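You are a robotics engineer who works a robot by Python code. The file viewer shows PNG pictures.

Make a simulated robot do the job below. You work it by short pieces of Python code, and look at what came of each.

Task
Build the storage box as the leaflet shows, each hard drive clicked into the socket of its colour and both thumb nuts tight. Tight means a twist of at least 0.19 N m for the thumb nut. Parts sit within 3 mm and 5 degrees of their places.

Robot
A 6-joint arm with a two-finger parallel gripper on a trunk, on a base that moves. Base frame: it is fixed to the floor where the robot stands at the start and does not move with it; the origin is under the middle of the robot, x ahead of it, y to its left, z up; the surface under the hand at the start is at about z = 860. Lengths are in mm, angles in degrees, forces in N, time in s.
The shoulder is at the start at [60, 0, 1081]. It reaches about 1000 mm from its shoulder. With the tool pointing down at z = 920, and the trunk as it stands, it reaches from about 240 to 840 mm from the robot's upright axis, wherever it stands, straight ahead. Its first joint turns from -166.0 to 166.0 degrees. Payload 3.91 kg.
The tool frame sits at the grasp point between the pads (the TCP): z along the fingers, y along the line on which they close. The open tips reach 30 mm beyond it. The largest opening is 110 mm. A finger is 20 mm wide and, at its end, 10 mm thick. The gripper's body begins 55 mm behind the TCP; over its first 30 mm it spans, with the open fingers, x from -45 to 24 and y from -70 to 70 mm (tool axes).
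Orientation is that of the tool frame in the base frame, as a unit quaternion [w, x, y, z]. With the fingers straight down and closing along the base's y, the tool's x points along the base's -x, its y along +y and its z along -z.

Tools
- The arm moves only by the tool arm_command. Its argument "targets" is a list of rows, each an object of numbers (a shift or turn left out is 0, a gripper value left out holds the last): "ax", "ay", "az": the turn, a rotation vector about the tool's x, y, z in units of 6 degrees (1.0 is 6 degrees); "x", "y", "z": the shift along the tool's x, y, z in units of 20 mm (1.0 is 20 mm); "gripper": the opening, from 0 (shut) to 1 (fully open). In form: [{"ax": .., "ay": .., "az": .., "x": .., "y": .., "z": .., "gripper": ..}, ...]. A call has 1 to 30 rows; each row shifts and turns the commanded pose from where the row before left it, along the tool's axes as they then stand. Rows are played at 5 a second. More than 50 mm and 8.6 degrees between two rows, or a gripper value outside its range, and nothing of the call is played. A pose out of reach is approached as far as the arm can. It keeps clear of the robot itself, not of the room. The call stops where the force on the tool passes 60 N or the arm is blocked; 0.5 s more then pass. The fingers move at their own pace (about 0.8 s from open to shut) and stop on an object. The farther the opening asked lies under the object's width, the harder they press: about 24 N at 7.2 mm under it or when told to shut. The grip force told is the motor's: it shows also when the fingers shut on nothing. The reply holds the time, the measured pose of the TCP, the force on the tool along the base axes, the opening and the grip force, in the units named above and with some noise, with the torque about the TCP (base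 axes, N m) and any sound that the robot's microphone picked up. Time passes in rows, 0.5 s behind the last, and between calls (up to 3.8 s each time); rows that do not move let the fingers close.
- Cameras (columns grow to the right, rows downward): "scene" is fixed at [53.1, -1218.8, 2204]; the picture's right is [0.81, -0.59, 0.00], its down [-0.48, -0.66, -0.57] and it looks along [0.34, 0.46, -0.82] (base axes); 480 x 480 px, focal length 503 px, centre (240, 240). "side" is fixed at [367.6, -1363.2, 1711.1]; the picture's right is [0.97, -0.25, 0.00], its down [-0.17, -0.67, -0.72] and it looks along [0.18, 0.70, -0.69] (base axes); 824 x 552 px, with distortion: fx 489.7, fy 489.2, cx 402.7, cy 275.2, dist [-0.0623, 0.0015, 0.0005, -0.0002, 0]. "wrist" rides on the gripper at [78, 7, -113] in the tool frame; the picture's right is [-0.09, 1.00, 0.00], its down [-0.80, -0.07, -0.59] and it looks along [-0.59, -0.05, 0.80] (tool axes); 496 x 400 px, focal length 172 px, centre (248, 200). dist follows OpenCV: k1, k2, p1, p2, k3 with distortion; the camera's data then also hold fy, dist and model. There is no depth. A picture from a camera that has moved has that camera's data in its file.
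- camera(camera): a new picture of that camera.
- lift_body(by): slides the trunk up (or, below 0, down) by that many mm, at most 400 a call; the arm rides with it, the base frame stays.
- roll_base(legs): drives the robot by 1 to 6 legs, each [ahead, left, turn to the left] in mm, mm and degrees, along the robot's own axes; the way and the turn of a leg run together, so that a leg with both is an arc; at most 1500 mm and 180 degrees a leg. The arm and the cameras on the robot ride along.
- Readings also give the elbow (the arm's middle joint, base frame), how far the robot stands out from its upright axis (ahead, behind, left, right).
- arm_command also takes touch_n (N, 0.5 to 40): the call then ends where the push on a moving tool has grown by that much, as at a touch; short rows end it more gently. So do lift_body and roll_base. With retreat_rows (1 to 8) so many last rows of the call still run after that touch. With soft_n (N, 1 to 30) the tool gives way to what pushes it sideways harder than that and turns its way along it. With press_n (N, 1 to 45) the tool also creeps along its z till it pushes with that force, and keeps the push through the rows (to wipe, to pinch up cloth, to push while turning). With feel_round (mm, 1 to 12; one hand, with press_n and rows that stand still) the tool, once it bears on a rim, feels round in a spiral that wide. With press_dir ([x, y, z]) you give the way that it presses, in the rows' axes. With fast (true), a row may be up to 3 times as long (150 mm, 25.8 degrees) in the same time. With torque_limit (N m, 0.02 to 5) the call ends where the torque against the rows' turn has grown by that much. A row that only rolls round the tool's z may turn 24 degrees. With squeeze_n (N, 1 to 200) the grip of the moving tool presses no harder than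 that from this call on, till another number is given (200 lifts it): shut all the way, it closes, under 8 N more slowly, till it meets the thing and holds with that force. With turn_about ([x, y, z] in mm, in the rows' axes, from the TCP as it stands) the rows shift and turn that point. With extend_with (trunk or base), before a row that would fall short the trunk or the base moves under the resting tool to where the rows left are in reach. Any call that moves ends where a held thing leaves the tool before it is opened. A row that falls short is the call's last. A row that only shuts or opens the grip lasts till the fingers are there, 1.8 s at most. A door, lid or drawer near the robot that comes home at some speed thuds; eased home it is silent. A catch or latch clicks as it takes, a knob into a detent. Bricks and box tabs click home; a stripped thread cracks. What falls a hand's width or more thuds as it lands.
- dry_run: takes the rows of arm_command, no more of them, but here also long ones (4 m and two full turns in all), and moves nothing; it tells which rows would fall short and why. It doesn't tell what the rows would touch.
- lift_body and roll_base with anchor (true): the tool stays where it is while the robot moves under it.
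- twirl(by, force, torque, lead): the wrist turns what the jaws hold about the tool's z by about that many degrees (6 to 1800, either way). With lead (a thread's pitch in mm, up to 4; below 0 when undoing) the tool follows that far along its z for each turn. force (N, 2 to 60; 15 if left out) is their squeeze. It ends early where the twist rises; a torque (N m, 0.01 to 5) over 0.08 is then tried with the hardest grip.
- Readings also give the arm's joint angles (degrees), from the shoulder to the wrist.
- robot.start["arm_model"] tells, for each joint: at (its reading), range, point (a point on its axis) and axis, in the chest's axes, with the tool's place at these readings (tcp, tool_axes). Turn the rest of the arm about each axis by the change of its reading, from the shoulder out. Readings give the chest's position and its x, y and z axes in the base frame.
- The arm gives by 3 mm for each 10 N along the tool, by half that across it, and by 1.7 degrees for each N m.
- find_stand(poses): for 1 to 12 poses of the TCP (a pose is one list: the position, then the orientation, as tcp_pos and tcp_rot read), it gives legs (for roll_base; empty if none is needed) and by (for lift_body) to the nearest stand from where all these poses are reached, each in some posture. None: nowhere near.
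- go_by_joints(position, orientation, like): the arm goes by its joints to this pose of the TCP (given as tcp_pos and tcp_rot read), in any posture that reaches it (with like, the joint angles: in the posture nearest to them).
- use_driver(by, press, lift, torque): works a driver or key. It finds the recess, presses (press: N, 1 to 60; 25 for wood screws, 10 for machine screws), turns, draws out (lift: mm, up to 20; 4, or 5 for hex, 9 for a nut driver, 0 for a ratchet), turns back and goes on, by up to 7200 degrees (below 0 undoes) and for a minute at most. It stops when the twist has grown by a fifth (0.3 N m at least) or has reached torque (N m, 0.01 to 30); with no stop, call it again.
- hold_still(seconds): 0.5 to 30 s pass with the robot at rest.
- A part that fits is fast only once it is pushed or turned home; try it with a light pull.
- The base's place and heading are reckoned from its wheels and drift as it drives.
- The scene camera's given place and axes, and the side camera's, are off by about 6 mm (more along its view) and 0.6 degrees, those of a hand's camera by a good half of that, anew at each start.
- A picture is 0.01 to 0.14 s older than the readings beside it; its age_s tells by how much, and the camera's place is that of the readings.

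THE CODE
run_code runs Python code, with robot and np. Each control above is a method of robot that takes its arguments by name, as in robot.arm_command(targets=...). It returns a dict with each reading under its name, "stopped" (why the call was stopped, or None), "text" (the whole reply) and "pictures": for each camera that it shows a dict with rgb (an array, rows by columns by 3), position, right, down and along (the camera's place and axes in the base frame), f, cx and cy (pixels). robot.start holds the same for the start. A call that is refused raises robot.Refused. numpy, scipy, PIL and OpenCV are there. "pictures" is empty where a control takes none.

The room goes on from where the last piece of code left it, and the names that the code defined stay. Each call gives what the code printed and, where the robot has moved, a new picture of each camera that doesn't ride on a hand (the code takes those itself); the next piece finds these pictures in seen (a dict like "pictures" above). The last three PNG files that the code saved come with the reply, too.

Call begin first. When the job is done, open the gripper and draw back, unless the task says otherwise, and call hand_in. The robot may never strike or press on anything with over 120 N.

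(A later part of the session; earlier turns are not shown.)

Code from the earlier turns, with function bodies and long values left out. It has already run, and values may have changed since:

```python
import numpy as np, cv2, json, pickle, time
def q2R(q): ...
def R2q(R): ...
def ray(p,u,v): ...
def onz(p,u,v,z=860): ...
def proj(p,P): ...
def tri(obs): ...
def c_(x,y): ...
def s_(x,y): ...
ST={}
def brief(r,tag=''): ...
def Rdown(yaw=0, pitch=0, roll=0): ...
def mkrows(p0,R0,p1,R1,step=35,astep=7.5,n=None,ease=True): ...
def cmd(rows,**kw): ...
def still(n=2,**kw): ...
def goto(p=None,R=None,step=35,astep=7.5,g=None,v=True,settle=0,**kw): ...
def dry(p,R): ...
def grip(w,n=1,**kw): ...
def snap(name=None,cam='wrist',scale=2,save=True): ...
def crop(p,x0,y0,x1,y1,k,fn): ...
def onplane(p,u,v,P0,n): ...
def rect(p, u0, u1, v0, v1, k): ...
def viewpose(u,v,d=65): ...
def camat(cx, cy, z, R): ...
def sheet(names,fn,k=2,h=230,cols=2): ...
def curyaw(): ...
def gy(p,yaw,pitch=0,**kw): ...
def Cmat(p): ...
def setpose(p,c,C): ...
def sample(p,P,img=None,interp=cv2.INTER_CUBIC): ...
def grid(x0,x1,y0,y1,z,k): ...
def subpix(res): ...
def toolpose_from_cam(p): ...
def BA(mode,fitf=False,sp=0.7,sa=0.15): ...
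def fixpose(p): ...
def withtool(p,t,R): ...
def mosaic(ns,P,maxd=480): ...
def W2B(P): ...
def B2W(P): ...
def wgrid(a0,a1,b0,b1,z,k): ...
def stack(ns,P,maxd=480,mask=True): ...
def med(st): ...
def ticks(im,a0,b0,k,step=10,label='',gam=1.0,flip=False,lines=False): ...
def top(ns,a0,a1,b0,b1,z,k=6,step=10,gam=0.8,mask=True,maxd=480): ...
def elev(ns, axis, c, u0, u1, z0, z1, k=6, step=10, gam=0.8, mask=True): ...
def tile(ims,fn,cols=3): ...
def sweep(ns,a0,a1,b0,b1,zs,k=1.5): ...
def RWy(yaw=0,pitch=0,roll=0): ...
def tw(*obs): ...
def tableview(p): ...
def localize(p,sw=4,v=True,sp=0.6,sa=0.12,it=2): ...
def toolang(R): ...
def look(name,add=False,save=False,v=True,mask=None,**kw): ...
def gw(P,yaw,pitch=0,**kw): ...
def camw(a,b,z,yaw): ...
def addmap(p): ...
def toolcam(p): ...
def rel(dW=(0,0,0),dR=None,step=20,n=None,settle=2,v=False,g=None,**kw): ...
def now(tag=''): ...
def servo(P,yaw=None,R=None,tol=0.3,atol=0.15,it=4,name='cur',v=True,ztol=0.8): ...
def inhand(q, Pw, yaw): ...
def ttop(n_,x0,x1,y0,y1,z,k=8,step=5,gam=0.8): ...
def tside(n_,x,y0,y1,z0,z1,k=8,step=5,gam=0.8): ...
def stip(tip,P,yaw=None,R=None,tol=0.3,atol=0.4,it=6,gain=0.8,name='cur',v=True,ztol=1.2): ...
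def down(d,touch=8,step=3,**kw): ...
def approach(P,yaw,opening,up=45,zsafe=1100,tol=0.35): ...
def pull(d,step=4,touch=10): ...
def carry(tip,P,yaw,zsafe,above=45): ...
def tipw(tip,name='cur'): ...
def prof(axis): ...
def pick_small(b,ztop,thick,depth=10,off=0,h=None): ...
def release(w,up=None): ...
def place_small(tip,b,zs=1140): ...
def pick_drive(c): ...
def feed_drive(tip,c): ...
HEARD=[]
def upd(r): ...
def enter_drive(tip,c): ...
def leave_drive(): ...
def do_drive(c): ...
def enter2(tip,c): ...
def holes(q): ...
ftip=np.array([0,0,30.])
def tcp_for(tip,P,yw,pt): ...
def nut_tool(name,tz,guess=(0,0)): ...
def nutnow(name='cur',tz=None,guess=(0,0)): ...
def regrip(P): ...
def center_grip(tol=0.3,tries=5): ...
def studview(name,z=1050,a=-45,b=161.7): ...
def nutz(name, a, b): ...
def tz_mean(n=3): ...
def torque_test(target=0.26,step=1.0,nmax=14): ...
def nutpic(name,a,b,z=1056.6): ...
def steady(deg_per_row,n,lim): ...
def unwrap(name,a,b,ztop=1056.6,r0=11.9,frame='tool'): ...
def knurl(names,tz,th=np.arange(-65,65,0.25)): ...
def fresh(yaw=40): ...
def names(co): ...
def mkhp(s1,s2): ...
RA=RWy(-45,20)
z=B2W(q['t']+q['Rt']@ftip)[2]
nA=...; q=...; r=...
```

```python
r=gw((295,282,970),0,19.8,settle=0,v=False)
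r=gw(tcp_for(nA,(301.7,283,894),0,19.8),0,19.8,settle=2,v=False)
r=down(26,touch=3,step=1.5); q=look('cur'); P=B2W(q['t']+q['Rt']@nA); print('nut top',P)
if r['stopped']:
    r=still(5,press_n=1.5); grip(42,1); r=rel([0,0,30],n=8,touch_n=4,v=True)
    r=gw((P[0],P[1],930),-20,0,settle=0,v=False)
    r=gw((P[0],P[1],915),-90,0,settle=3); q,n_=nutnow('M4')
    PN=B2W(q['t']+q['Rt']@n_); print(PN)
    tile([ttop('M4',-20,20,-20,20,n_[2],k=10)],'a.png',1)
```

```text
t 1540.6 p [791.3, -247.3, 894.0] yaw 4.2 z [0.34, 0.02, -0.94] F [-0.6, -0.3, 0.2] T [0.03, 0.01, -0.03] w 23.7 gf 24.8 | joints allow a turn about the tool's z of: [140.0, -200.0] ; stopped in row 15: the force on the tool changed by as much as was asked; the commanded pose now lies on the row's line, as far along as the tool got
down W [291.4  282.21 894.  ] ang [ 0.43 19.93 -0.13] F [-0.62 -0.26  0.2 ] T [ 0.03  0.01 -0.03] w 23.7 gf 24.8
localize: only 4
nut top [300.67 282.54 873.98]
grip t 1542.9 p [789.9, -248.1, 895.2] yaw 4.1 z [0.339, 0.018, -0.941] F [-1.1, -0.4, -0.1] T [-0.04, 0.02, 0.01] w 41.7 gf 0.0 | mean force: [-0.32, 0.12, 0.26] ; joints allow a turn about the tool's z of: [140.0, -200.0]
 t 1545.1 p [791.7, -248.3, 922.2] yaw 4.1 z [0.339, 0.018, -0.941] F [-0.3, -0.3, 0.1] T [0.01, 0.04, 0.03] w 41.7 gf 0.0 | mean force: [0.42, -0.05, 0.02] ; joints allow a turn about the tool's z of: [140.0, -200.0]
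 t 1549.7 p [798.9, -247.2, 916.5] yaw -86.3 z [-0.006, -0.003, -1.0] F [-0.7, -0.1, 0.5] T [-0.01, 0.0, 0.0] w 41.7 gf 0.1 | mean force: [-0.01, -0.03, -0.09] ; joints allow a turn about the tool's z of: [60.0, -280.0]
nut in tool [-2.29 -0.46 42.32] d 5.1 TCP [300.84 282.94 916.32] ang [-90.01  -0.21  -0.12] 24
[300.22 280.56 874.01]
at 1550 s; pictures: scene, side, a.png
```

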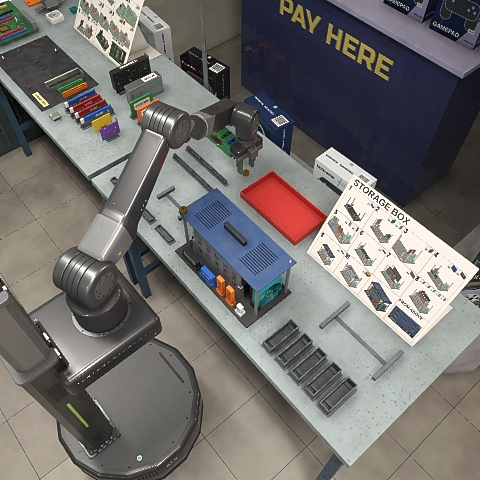

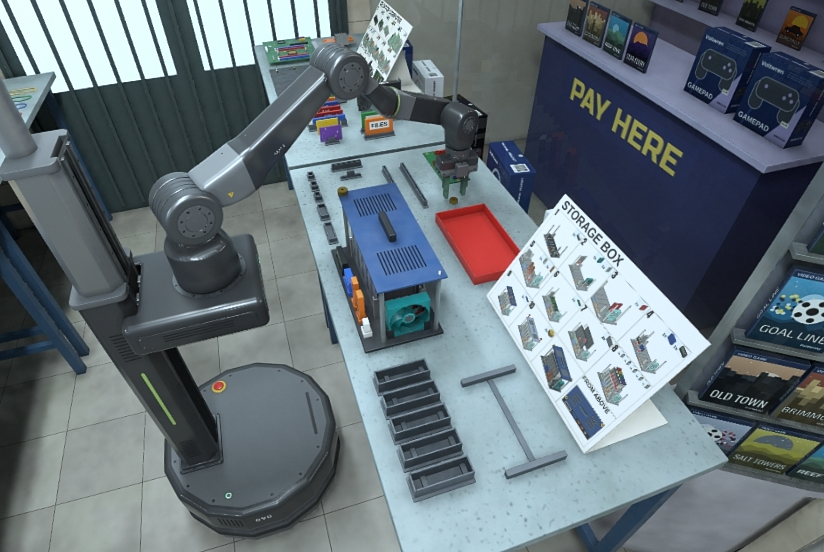

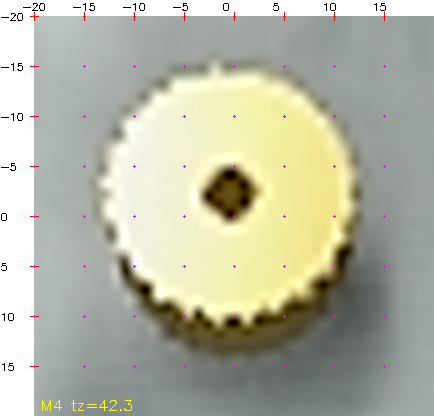

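```python
c=B2W(q['t'])
r=rel([PN[0]-c[0],PN[1]-c[1],892.8-c[2]],n=10,touch_n=4,v=True)
nA2=None if r['stopped'] else center_grip()
if nA2 is not None:
    ntip=np.array([nA2[0],nA2[1],nA2[2]+14.8])
    r=pull(20,step=4,touch=6)
    r=rel([0,0,1140-B2W(ST['p'])[2]],step=30,settle=0)
    r=gw((150,60,1140),0,settle=0,v=False)
    r=gw((75,-162.5,1122),90,settle=2,v=False)
    q,n_=nutnow('n1',tz=nA2[2]); print(r['text'])
    sheet(['n1'],'b.png',2,h=260,cols=1)
    tile([studview('n1',1050,75,-162.5),studview('n1',1041.5,75,-162.5)],'a.png',2)
```

```text
t 1552.3 p [798.5, -247.4, 893.4] yaw -86.3 z [-0.006, -0.003, -1.0] F [-0.3, 1.1, -0.4] T [0.0, -0.06, -0.02] w 41.7 gf 0.0 | mean force: [-0.13, -0.17, 0.17] ; joints allow a turn about the tool's z of: [60.0, -280.0]
nut in tool [-0.88  0.77 18.53] d 5.5 TCP [299.75 281.35 892.53] ang [-89.95  -0.25  -0.11] 21
nut in tool [-0.4   0.54 18.16] d 5.3 TCP [299.92 280.98 892.16] ang [-89.96  -0.25  -0.2 ] 19
nut in tool [ 0.04  0.39 17.82] d 5.2 TCP [300.63 280.57 891.82] ang [-90.02  -0.38  -0.15] 21
nut in tool [ 0.55  0.04 17.86] d 5.4 TCP [300.74 280.07 891.86] ang [-89.98  -0.25  -0.04] 22
 W [299.03 279.4  892.  ] ang [-90.08  -0.16   0.01] F [ 0.49 -0.13  0.1 ] T [-0.02  0.   -0.03] w 23.7 gf 24.0
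grip t 1556.3 p [799.4, -249.6, 891.9] yaw -86.3 z [-0.006, -0.003, -1.0] F [-0.1, 0.2, -0.7] T [0.0, 0.01, 0.02] w 32.0 gf 0.0 | mean force: [-0.11, -0.2, 0.08] ; joints allow a turn about the tool's z of: [60.0, -280.0]
nut in tool [ 0.5   0.04 17.97] d 5.4 TCP [300.71 280.09 891.97] ang [-89.93  -0.23  -0.12] 21
nut in tool [ 0.69  1.12 18.04] d 5.3 TCP [299.78 279.9  892.04] ang [-89.94  -0.24  -0.13] 22
nut in tool [-0.23  0.94 18.81] d 5.3 TCP [299.91 280.99 892.81] ang [-89.92  -0.23  -0.19] 20
nut in tool [-0.35 -0.96 18.34] d 5.2 TCP [302.28 280.96 892.34] ang [-89.96  -0.33  -0.12] 21
nut in tool [ 0.57 -0.96 17.58] d 5.2 TCP [302.39 280.19 891.58] ang [-89.97  -0.34  -0.08] 20
nut in tool [-0.29  0.08 17.76] d 5.3 TCP [300.72 280.76 891.76] ang [-89.95  -0.34  -0.11] 20
 W [299.48 280.17 891.6 ] ang [-90.08  -0.33  -0.15] F [-0.19  0.11 -0.7 ] T [ 0.01 -0.01 -0.03] w 23.7 gf 24.6
pull W [302.41 280.48 913.3 ] ang [-90.08  -0.41  -0.07] F [ 0.5  -0.03 -0.1 ] T [0.01 0.03 0.  ] w 23.7 gf 24.6
nut in tool [-0.3   0.08 17.76] d 5.4 TCP [  73.41 -162.86 1121.  ] ang [89.95  0.19  0.07] 45
clock: 1573.1
tcp_pos: [603.5, -705.4, 1121.6]
tcp_rot: [-0.001, 0.73, -0.684, 0.001]
wrist_force: [-0.4, -0.5, -0.8]
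mean force: [-0.17, -0.07, -0.5]
torque: [0.03, -0.03, -0.01]
grip_width: 23.7
gripper_force: 23.9
joint angles: [23.5, 34.8, 0.0, 76.3, 0.2, 68.7, -113.0]
elbow: [319.8, -538.1, 1501.4]
joints allow a turn about the tool's z of: [280.0, -60.0]
trunk travel left (down, up): [-536.0, 4.0]
robot x, y, heading: [72.6, -477.2, 4.3]
stands out: [592.0, 280.0, 280.0, 372.0]
chest position: [70.7, -478.2, 1120.3]
chest axes: [[0.9971, 0.076, -0.0011], [-0.076, 0.9971, 0.0008], [0.0012, -0.0007, 1.0]]
at 1573 s; pictures: scene, side, b.png, a.png
```

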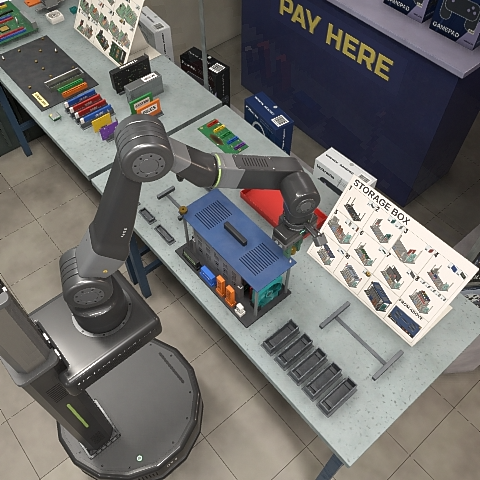

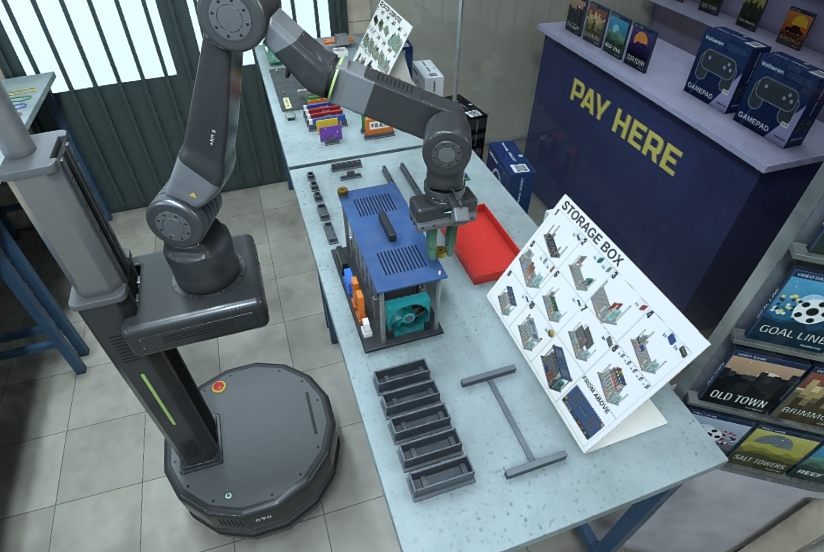

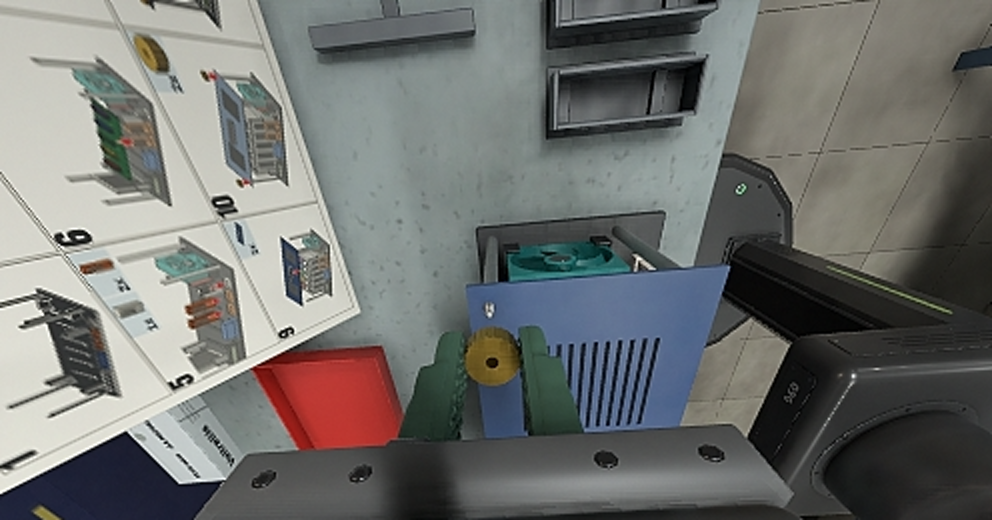

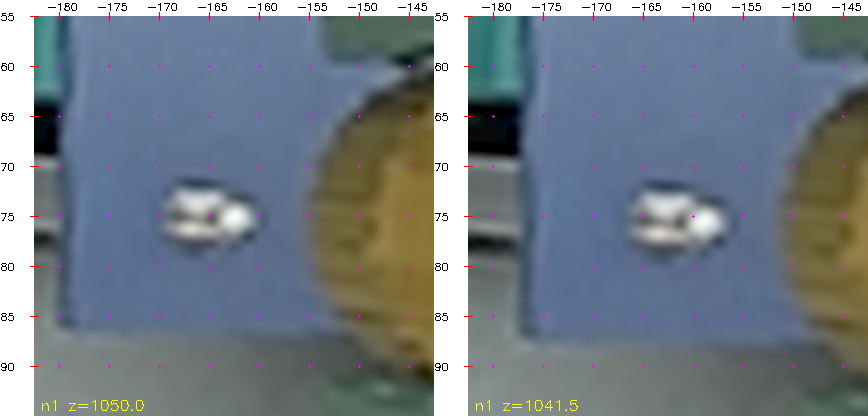

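```python
r=down(26,touch=3,step=4)
q=stip(ntip,[75.1,-162.4,1053],90,tol=0.4,atol=0.45,it=7)
r=down(11,touch=3,step=0.7); t=tipw(ntip)
if r['stopped'] and t[2]<1046.5:
    r=still(5,press_n=4); brief(r); t=tipw(ntip)
    for k in range(2):
        r=cmd([{'az':2.2}]*10+[{}]*2,press_n=4,torque_limit=0.12); brief(r); t=tipw(ntip)
        if r['stopped']: break
```

```text
down W [  74.4  -161.95 1097.4 ] ang [89.92  0.16 -0.01] F [ 0.23 -1.02  0.2 ] T [-0.02  0.01  0.01] w 23.7 gf 24.4
 stip n=42 e [  0.81  -0.69 -10.95] ea [-0.11  0.18  0.03]
 stip n=39 e [ 0.31 -0.31 -2.42] ea [-0.11  0.22  0.04]
 stip n=40 e [-0.1  -0.23 -1.34] ea [-0.07  0.23  0.05]
 stip n=40 e [0.7  0.25 0.79] ea [-0.12  0.16  0.04]
 stip n=38 e [-1.22  0.31  0.76] ea [-0.1   0.19  0.04]
 stip n=40 e [ 0.99 -0.16  0.87] ea [-0.07  0.27  0.06]
 stip n=38 e [-0.51  0.72  1.  ] ea [-0.04  0.22  0.03]
 stip n=39 e [-0.18 -1.09  0.91] ea [-0.08  0.17  0.03]
 t 1582.7 p [604.2, -705.4, 1077.3] yaw 93.7 z [0.008, 0.003, -1.0] F [2.8, 1.6, -2.3] T [0.01, -0.08, -0.01] w 23.6 gf 24.4 | joints allow a turn about the tool's z of: [280.0, -60.0] ; stopped in row 11: the force on the tool changed by as much as was asked; the commanded pose now lies on the row's line, as far along as the tool got
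down W [  74.27 -162.44 1077.3 ] ang [89.92  0.49  0.15] F [ 2.9   1.41 -2.3 ] T [ 0.   -0.08 -0.01] w 23.6 gf 24.4
tip [  75.25 -161.98 1044.79] ang [89.96  0.4   0.15] n 40
 t 1583.8 p [604.2, -705.4, 1077.2] yaw 93.6 z [0.01, 0.002, -1.0] F [2.9, 1.1, 4.5] T [0.01, -0.08, 0.02] w 23.6 gf 23.8 | mean force: [3.68, 1.28, 4.19] ; joints allow a turn about the tool's z of: [280.0, -60.0]
tip [  75.14 -161.95 1044.7 ] ang [89.95  0.44  0.1 ] n 39
 t 1586.4 p [604.0, -705.2, 1076.8] yaw -37.9 z [0.008, -0.001, -1.0] F [2.8, 0.9, 4.1] T [-0.02, 0.01, -0.01] w 23.4 gf 24.3 | mean force: [3.62, 1.29, 4.02] ; joints allow a turn about the tool's z of: [150.0, -190.0]
tip [  75.23 -162.54 1044.2 ] ang [-41.77   0.43  -0.01] n 33
 t 1589.0 p [605.4, -704.4, 1076.8] yaw -169.8 z [0.014, 0.003, -1.0] F [5.3, 0.3, 4.3] T [0.05, -0.08, 0.05] w 23.4 gf 24.5 | mean force: [5.79, -0.34, 3.22] ; joints allow a turn about the tool's z of: [20.0, -320.0]
tip [  75.   -162.41 1043.71] ang [-173.61    0.7     0.15] n 90
at 1589 s; pictures: scene, side
```

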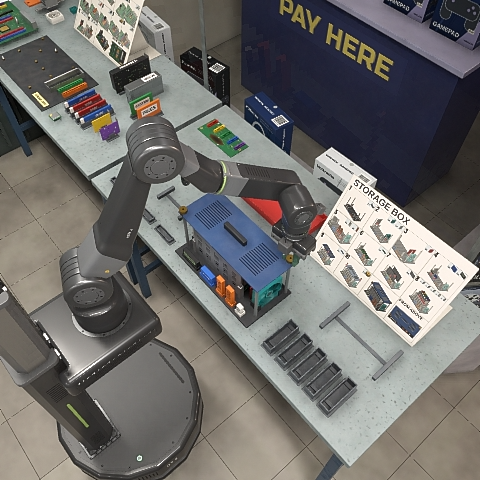

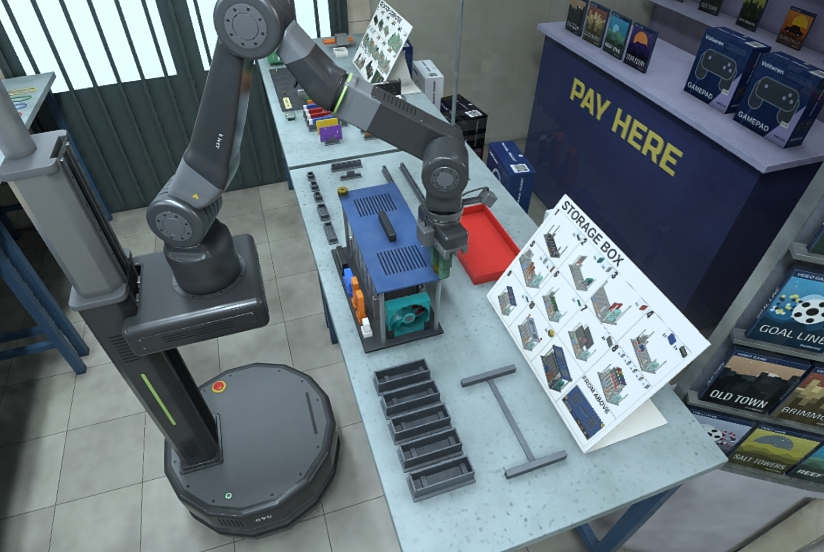

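```python
grip(36,1); r=cmd([{'az':-2.6}]*10+[{}]*2)
q=stip([0,0,24],[75.1,-162.4,1053],-15,tol=0.5,atol=0.4,it=5)
print(nutz('cur',75.1,-162.4))
r=robot.twirl(by=1500,force=15,torque=0.26,lead=0.8); upd(r); print(r['text']); now()
q=look('t2'); print(nutz('t2',75.1,-162.4))
sheet(['t2'],'b.png',2,h=260,cols=1)
```

```text
grip t 1590.2 p [605.9, -704.6, 1076.9] yaw -169.8 z [0.012, 0.005, -1.0] F [-0.2, -0.2, 0.1] T [-0.02, -0.01, -0.04] w 36.4 gf 0.1 | mean force: [0.09, -0.04, -0.11] ; joints allow a turn about the tool's z of: [20.0, -320.0]
 stip n=27 e [-0.12  0.42  2.51] ea [-0.26  0.24  2.67]
 stip n=29 e [ 1.08 -0.95  0.63] ea [ 0.07 -0.18  0.34]
 stip n=33 e [-0.07 -0.3   0.39] ea [ 0.09 -0.18  0.38]
(np.float64(0.40734711655305567), np.float64(1058.699999999994))
clock: 1671.0
tcp_pos: [606.1, -704.8, 1075.1]
tcp_rot: [-0.003, 0.963, 0.268, -0.007]
wrist_force: [-0.3, -0.9, 0.5]
mean force: [-0.4, 0.18, -0.27]
torque: [0.03, -0.01, -0.04]
grip_width: 38.4
gripper_force: 0.1
joint angles: [23.2, 38.7, 0.0, 78.4, -0.3, 63.7, 130.2]
elbow: [348.6, -550.9, 1489.1]
trunk travel left (down, up): [-536.0, 4.0]
robot x, y, heading: [72.6, -477.2, 4.3]
stands out: [618.0, 280.0, 280.0, 329.0]
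chest position: [69.5, -478.3, 1120.9]
chest axes: [[0.9971, 0.076, -0.0012], [-0.076, 0.9971, 0.0008], [0.0012, -0.0007, 1.0]]
fingers rolled: 1200.0
strokes: 9
stopped: it turns too hard, or the strokes slip, at about 0.23 N m
 W [  76.21 -161.97 1075.1 ] ang [-152.7    -0.86    0.17] F [-0.36 -0.88  0.5 ] T [ 0.03 -0.01 -0.04] w 38.4 gf 0.1
loc n=29 med=0.11 d= [-0.48 -0.45 -0.15  0.01  0.06 -0.12] tool W [  75.82 -162.57 1074.25] ang [-152.81   -0.93    0.15]
(np.float64(0.0804715862597031), np.float64(1056.1999999999962))
at 1671 s; pictures: scene, side, b.png
```

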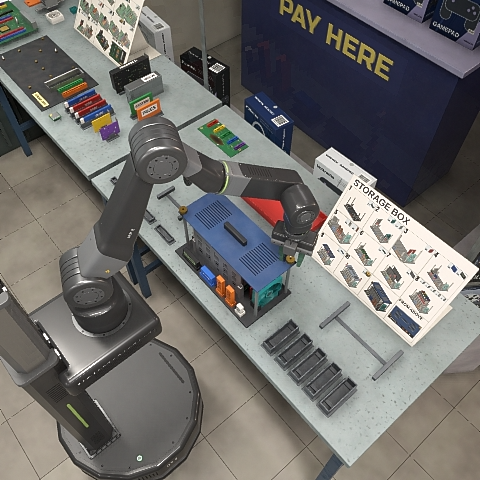

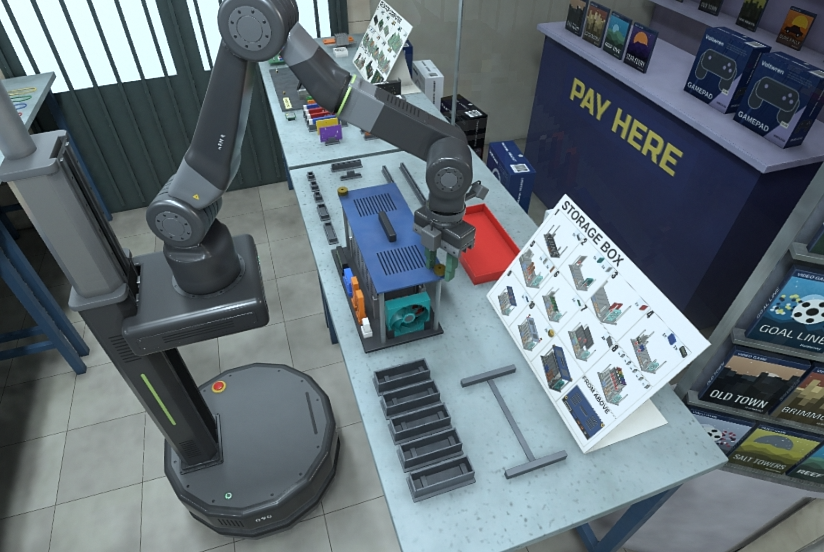

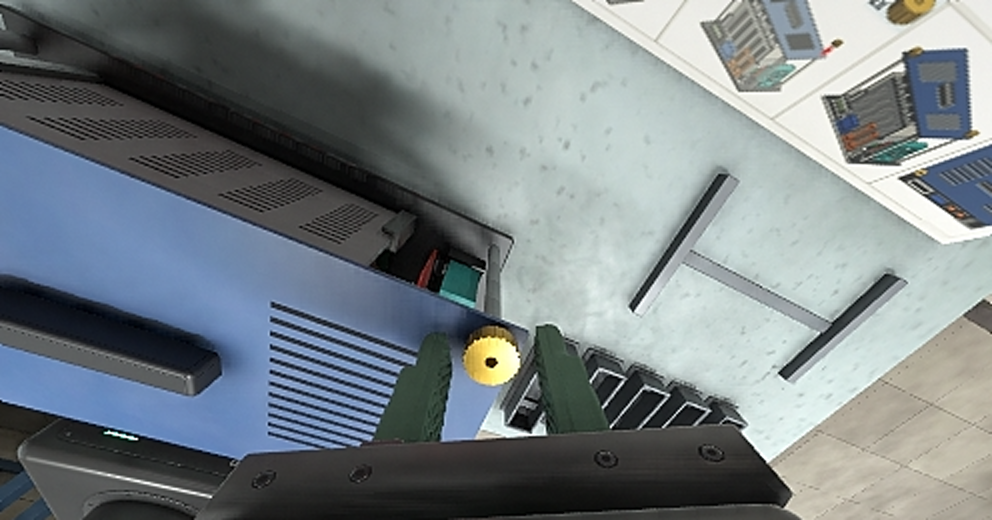

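```python
r=cmd([{'az':-2.6}]*10+[{}]*2)
q=stip([0,0,24],[75.1,-162.4,1051.3],10,tol=0.5,atol=0.4,it=5)
r=cmd([{'gripper':0},{},{}],squeeze_n=200); now()
r=steady(4,10,0.33)
for lim in (0.22,0.25,0.27):
    fresh(10); r=steady(3,10,lim)
r=steady(4,6,0.35); grip(42,1)
q=look('t3'); print(nutz('t3',75.1,-162.4))
```

```text
stip n=8 e [-0.77 -0.48 -0.19] ea [ 0.12 -0.97  6.69]
 stip n=2 e [1.23 1.48 0.21] ea [-0.13  0.33  0.05]
 stip n=2 e [-0.73 -1.18  1.31] ea [-0.1   0.33  0.12]
 stip n=3 e [ 0.42 -0.2  -0.85] ea [-0.13  0.28  0.07]
 W [  75.17 -162.5  1076.4 ] ang [9.86 0.1  0.23] F [-0.13 -0.49 -0.1 ] T [ 0.02 -0.02 -0.01] w 23.5 gf 23.6
T0 -0.03 turned 39.5 T [-0.03, -0.04, 0.24] F [1.5, 2.5, -0.2] w 23.4 None
grip t 1681.7 p [603.7, -706.5, 1076.2] yaw -26.6 z [0.005, 0.003, -1.0] F [-0.5, -0.7, 0.3] T [0.02, -0.02, 0.01] w 33.5 gf 0.1 | mean force: [0.47, 0.92, -0.4] ; joints allow a turn about the tool's z of: [160.0, -180.0]
T0 -0.03 turned 9.0 T [0.01, 0.01, -0.03] F [-1.5, 0.4, -0.3] w 23.5 stopped in row 4: the torque grew by the amount asked; the commanded pose is now the measured one
grip t 1686.9 p [604.0, -705.0, 1075.6] yaw 5.8 z [-0.001, 0.01, -1.0] F [-0.5, 0.3, 0.0] T [0.01, 0.0, 0.01] w 34.3 gf 0.0 | mean force: [-0.61, 0.46, -0.36] ; joints allow a turn about the tool's z of: [190.0, -140.0]
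T0 0.00 turned 9.8 T [0.02, 0.04, -0.06] F [-1.7, 0.8, 0.8] w 23.6 stopped in row 4: the torque grew by the amount asked; the commanded pose is now the measured one
grip t 1691.8 p [605.9, -706.8, 1076.2] yaw 3.6 z [-0.004, 0.006, -1.0] F [0.0, -1.0, 0.2] T [0.01, 0.0, -0.02] w 34.7 gf 0.0 | mean force: [-0.66, 0.33, -0.1] ; joints allow a turn about the tool's z of: [190.0, -150.0]
T0 -0.01 turned 13.6 T [-0.03, -0.02, -0.03] F [0.4, -0.5, -0.4] w 23.8 stopped in row 6: the torque grew by the amount asked; the commanded pose is now the measured one
T0 -0.07 turned 23.5 T [0.07, -0.02, 0.14] F [0.4, 1.4, -0.1] w 23.9 None
grip t 1700.2 p [602.8, -707.5, 1075.6] yaw -23.0 z [-0.004, 0.003, -1.0] F [0.7, 0.5, -0.3] T [-0.01, 0.0, -0.01] w 42.0 gf 0.0 | mean force: [0.4, 0.89, -0.15] ; joints allow a turn about the tool's z of: [160.0, -170.0]
loc n=30 med=0.23 d= [ 0.56  0.1  -0.14  0.04 -0.02  0.04] tool W [  73.66 -163.79 1075.37] ang [-26.71  -0.13   0.24]
(np.float64(0.07558911826753806), np.float64(1056.7999999999956))
at 1700 s; pictures: scene, side
```

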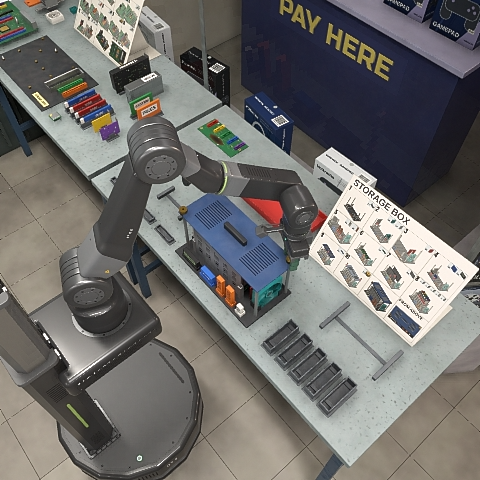

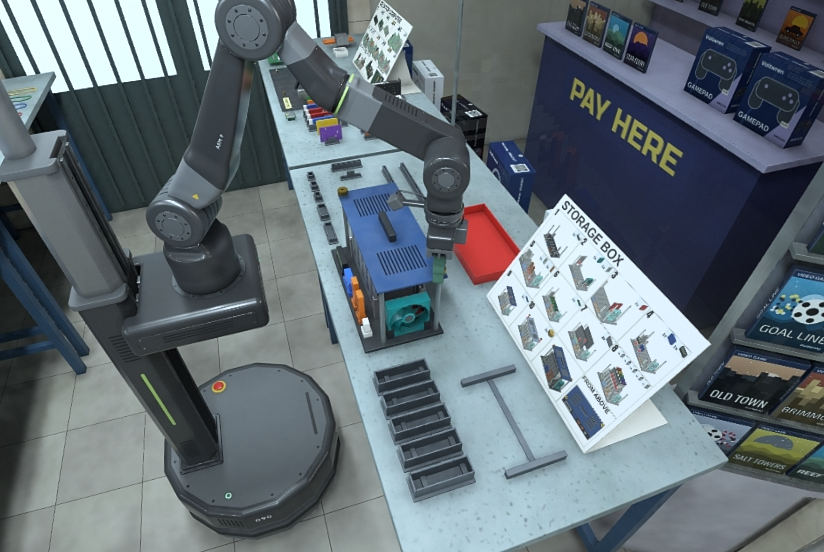

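```python
r=rel([0,0,36],n=9,touch_n=5); rel([0,0,25])
r=gw((-45,161.7,1135),30,settle=0,v=False)
r=gw((-45,161.7,1100),30,settle=2,v=False)
q=stip([0,0,24],[-45,161.7,1070],30,tol=0.6,atol=0.4,it=4)
z=B2W(q['t'])[2]; r=down(z-1075.5,touch=4,step=3)
if not r['stopped']:
    q=stip([0,0,24],[-45,161.7,1051.5],30,tol=0.6,atol=0.4,it=3)
    r=cmd([{'gripper':0},{},{}]); now()
    r=steady(3,10,0.24); r=steady(4,6,0.35); grip(42,1)
    q=look('t4'); print(nutz('t4',-45,161.7))
    r=rel([0,0,36],n=9,touch_n=5); rel([0,0,40])
print(HEARD)
```

```text
stip n=24 e [ 0.21 -0.9  -4.24] ea [-0.18 -0.16  0.16]
 stip n=22 e [ 0.27 -0.55 -0.9 ] ea [-0.13 -0.19  0.18]
down W [ -45.8   161.05 1076.4 ] ang [29.8  -0.14  0.09] F [0.21 0.09 0.3 ] T [0.03 0.01 0.  ] w 42.0 gf 0.1
 stip n=23 e [ 0.58 -0.11 -1.08] ea [-0.13 -0.18  0.17]
 W [ -45.62  160.74 1076.  ] ang [29.91 -0.3   0.28] F [-0.75  0.85  1.3 ] T [ 0.03 -0.02  0.02] w 24.0 gf 23.7
T0 0.01 turned 27.5 T [0.03, 0.02, -0.12] F [-1.8, -0.7, 1.0] w 23.5 stopped in row 10: the torque grew by the amount asked; the commanded pose is now the measured one
T0 -0.05 turned 23.8 T [-0.01, -0.03, -0.02] F [3.1, 0.5, 0.6] w 23.8 None
grip t 1720.2 p [462.2, -390.3, 1076.2] yaw -17.4 z [-0.005, -0.003, -1.0] F [0.6, 0.9, 0.6] T [0.03, 0.02, -0.01] w 41.5 gf 0.1 | mean force: [0.8, -0.1, -0.73] ; joints allow a turn about the tool's z of: [130.0, -210.0]
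loc n=39 med=0.08 d= [-0.27  0.21 -0.15  0.07  0.02  0.03] tool W [ -45.8   162.02 1076.64] ang [-21.17  -0.28  -0.1 ]
(np.float64(0.1407520639991871), np.float64(1056.1999999999962))
[(974.9, 'heard: snap'), (1028.3, 'heard: snap'), (1092.7, 'heard: snap'), (1142.9, 'heard: snap')]
at 1724 s; pictures: scene, side
```

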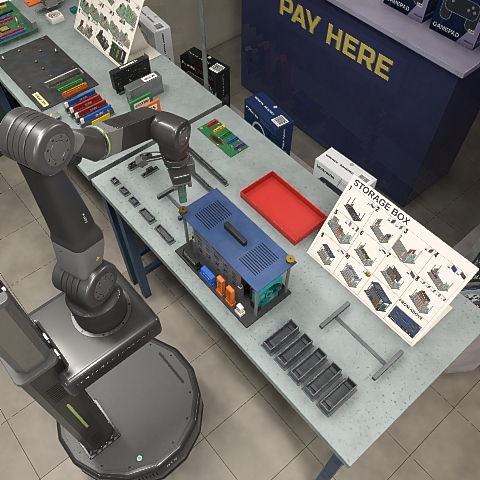

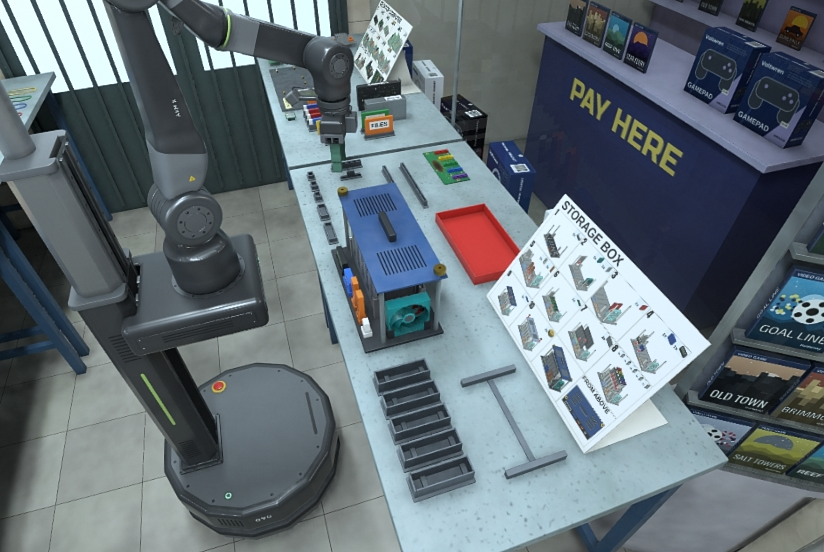

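```python
r=gw((-45,161.7,1100),30,settle=2,v=False)
q=stip([0,0,24],[-45,161.7,1070],30,tol=0.6,atol=0.4,it=4,v=False)
z=B2W(q['t'])[2]; r=down(z-1075,touch=4,step=3)
if not r['stopped']:
    q=stip([0,0,24],[-45,161.7,1051],30,tol=0.6,atol=0.4,it=3,v=False)
    r=cmd([{'gripper':0},{},{}]); r=steady(3,10,0.21)
    fresh(30); r=steady(3,10,0.21)
    fresh(30); r=steady(4,8,0.35); grip(42,1)
    r=rel([0,0,36],n=9,touch_n=5); rel([0,0,40])
```

```text
down W [ -45.96  160.16 1073.  ] ang [29.8   0.01  0.47] F [0.21 0.19 0.1 ] T [-0.   -0.02  0.02] w 41.5 gf 0.1
T0 0.04 turned 1.3 T [-0.02, 0.03, -0.01] F [-1.1, 0.5, 0.5] w 23.8 stopped in row 2: the torque grew by the amount asked; the commanded pose is now the measured one
grip t 1734.9 p [462.2, -390.3, 1074.3] yaw 33.1 z [-0.001, 0.002, -1.0] F [-0.7, -0.3, 0.3] T [0.0, -0.01, -0.02] w 33.5 gf 0.0 | mean force: [-0.12, 0.0, 0.29] ; joints allow a turn about the tool's z of: [180.0, -160.0]
T0 -0.04 turned 1.1 T [-0.01, 0.0, -0.04] F [-0.2, 1.9, 1.0] w 23.8 stopped in row 2: the torque grew by the amount asked; the commanded pose is now the measured one
grip t 1739.2 p [462.7, -390.8, 1074.9] yaw 32.9 z [-0.004, 0.001, -1.0] F [-0.7, 0.8, -0.1] T [0.02, -0.02, 0.0] w 33.3 gf 0.1 | mean force: [0.49, 0.83, 0.43] ; joints allow a turn about the tool's z of: [180.0, -160.0]
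T0 0.06 turned 31.6 T [0.0, 0.01, 0.16] F [-1.8, -0.5, -0.5] w 23.5 None
grip t 1745.4 p [463.4, -389.8, 1075.7] yaw 1.9 z [-0.01, 0.002, -1.0] F [0.1, 0.3, -0.1] T [-0.01, 0.02, -0.01] w 41.7 gf 0.0 | mean force: [-0.16, 0.38, -1.19] ; joints allow a turn about the tool's z of: [150.0, -190.0]
at 1749 s; pictures: scene, side
```

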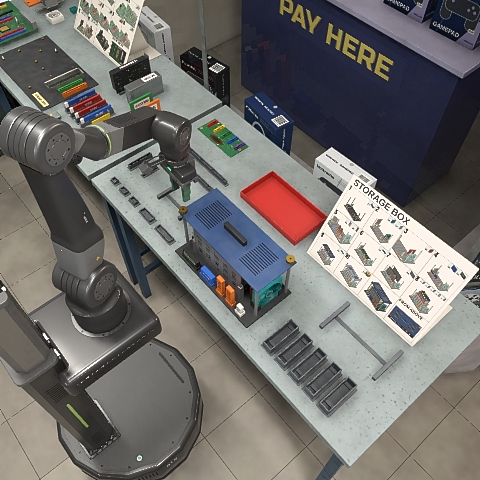

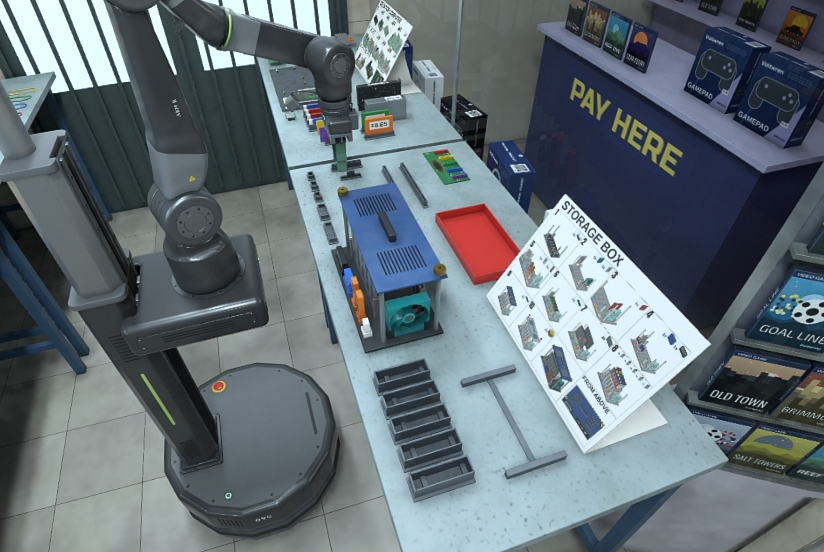

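```python
r=gw((75.1,-162.4,1140),-20,settle=0,v=False)
r=gw((75.1,-162.4,1100),-20,settle=2,v=False)
q=stip([0,0,24],[75.1,-162.4,1070],-20,tol=0.6,atol=0.4,it=4,v=False)
z=B2W(q['t'])[2]; r=down(z-1076,touch=4,step=3)
if not r['stopped']:
    q=stip([0,0,24],[75.1,-162.4,1050.6],-20,tol=0.5,atol=0.4,it=4,ztol=0.8)
    r=cmd([{'gripper':0},{},{}]); now(); r=steady(3,10,0.21)
    fresh(-20); r=steady(4,10,0.35)
    fresh(-20); now(); r=steady(3,10,0.21)
    fresh(-20); now(); r=steady(3,10,0.21)
```

```text
down W [  75.91 -161.85 1076.8 ] ang [-20.13   0.05   0.22] F [ 0.52  0.27 -0.4 ] T [ 0.02 -0.01  0.  ] w 41.7 gf 0.1
 stip n=26 e [-1.21 -0.3  -2.35] ea [-0.27 -0.04  0.22]
 stip n=26 e [1.02 0.46 0.2 ] ea [-0.24  0.08  0.22]
 stip n=26 e [-0.25 -0.16  0.3 ] ea [-0.25  0.03  0.19]
 W [  74.27 -162.44 1073.6 ] ang [-20.02   0.05   0.22] F [-1.48  0.3   0.5 ] T [-0.01  0.01  0.05] w 23.4 gf 23.6
T0 0.05 turned 27.8 T [-0.04, 0.1, -0.03] F [-1.2, 0.6, 0.4] w 23.5 stopped in row 10: the torque grew by the amount asked; the commanded pose is now the measured one
grip t 1765.5 p [607.1, -705.3, 1075.2] yaw -44.1 z [-0.007, 0.003, -1.0] F [0.5, 0.7, 0.0] T [-0.01, 0.03, 0.02] w 34.3 gf 0.1 | mean force: [-0.93, 0.2, -0.07] ; joints allow a turn about the tool's z of: [140.0, -190.0]
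T0 0.07 turned 39.7 T [-0.03, -0.05, 0.17] F [1.0, -1.1, 2.1] w 23.9 None
grip t 1771.9 p [604.1, -706.2, 1072.1] yaw -56.5 z [-0.004, 0.002, -1.0] F [0.0, 0.0, 0.3] T [0.01, 0.03, 0.0] w 33.5 gf 0.2 | mean force: [0.34, 0.48, 1.21] ; joints allow a turn about the tool's z of: [130.0, -210.0]
 W [  76.02 -163.26 1073.  ] ang [-19.79  -0.11   0.02] F [ 2.25  3.66 -0.8 ] T [ 0.14 -0.02 -0.02] w 23.6 gf 23.8
T0 -0.03 turned 4.1 T [0.0, 0.07, -0.11] F [-0.5, 0.7, 0.1] w 23.6 stopped in row 3: the torque grew by the amount asked; the commanded pose is now the measured one
grip t 1777.0 p [606.2, -706.2, 1073.9] yaw -19.3 z [-0.005, 0.009, -1.0] F [-0.3, -0.8, 1.0] T [0.0, 0.01, 0.01] w 34.2 gf 0.1 | mean force: [-0.25, 0.24, -0.12] ; joints allow a turn about the tool's z of: [170.0, -170.0]
 W [  74.3  -163.55 1073.4 ] ang [-20.13  -0.15   0.38] F [-1.6   1.61  1.2 ] T [-0.06 -0.03 -0.01] w 23.4 gf 24.1
T0 -0.03 turned 3.6 T [0.05, 0.02, -0.13] F [-0.3, 0.3, 0.2] w 23.4 stopped in row 3: the torque grew by the amount asked; the commanded pose is now the measured one
at 1780 s; pictures: scene, side
```

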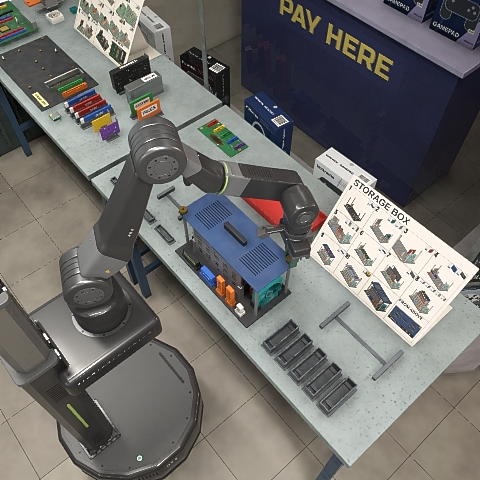

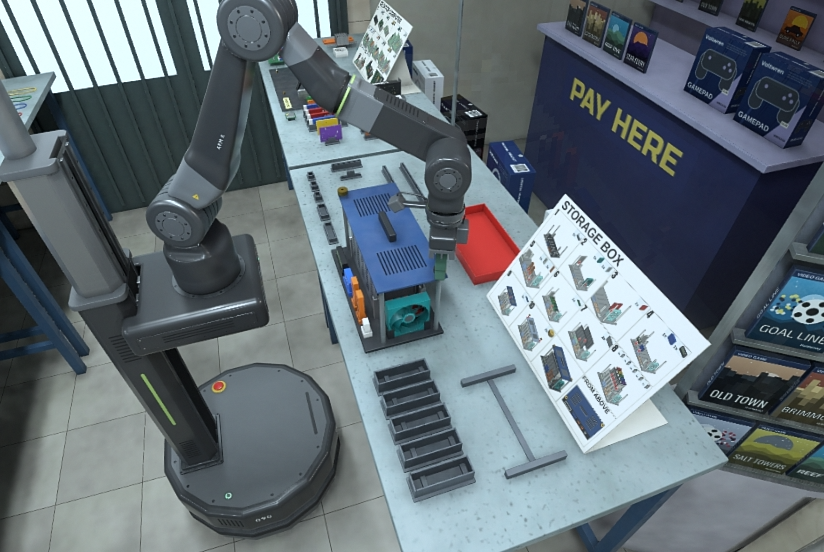

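```python
r=steady(4,8,0.35); grip(44,1)
r=rel([0,0,36],n=9,touch_n=5); rel([0,0,40]); grip(110,1)
Fn=[]
for i,(P,yw) in enumerate([((15,-240,1130),90),((-90,-80,1125),0),((-90,90,1125),0),((15,250,1130),-90)]):
    r=gw(P,yw,settle=3,v=False)
    if r['stopped']: print(r['stopped']); break
    look('F%d'%i); Fn.append('F%d'%i)
sheet(Fn,'a.png',2,h=280)
tile([top(['l4'],-70,100,-190,190,1041.5,k=4,step=20,mask=False),top(['F1','F2'],-70,100,-190,190,1041.5,k=4,step=20)],'b.png',1)
```

```text
T0 -0.06 turned 32.0 T [0.0, 0.02, 0.24] F [0.2, -0.4, 2.4] w 23.7 None
grip t 1784.3 p [605.4, -704.6, 1073.0] yaw -51.4 z [-0.004, 0.002, -1.0] F [0.4, 0.4, 0.2] T [0.03, 0.02, 0.04] w 43.5 gf 0.0 | mean force: [-0.3, -1.1, 1.32] ; joints allow a turn about the tool's z of: [140.0, -200.0]
grip t 1789.3 p [604.8, -706.7, 1147.8] yaw -51.6 z [-0.006, 0.005, -1.0] F [1.3, -0.3, 0.6] T [0.03, -0.01, 0.01] w 109.9 gf 0.0 | mean force: [0.1, -0.05, 0.02] ; joints allow a turn about the tool's z of: [140.0, -200.0]
loc n=20 med=0.07 d= [-0.13 -0.48  0.08 -0.08  0.02  0.02] tool W [  16.78 -239.69 1131.96] ang [89.96  0.11  0.01]
loc n=38 med=0.24 d= [-0.03  0.57 -0.68  0.05  0.07 -0.03] tool W [ -89.85  -79.75 1125.43] ang [ 0.1   0.14 -0.34]
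loc n=35 med=0.08 d= [-0.38 -0.13  0.41  0.04  0.07  0.05] tool W [ -87.54   90.94 1125.86] ang [ 0.07 -0.03  0.3 ]
loc n=91 med=0.10 d= [-0.21  0.23  0.14  0.06 -0.05 -0.06] tool W [  12.69  249.66 1128.96] ang [-90.22  -0.17   0.11]
at 1805 s; pictures: scene, side, a.png, b.png
```

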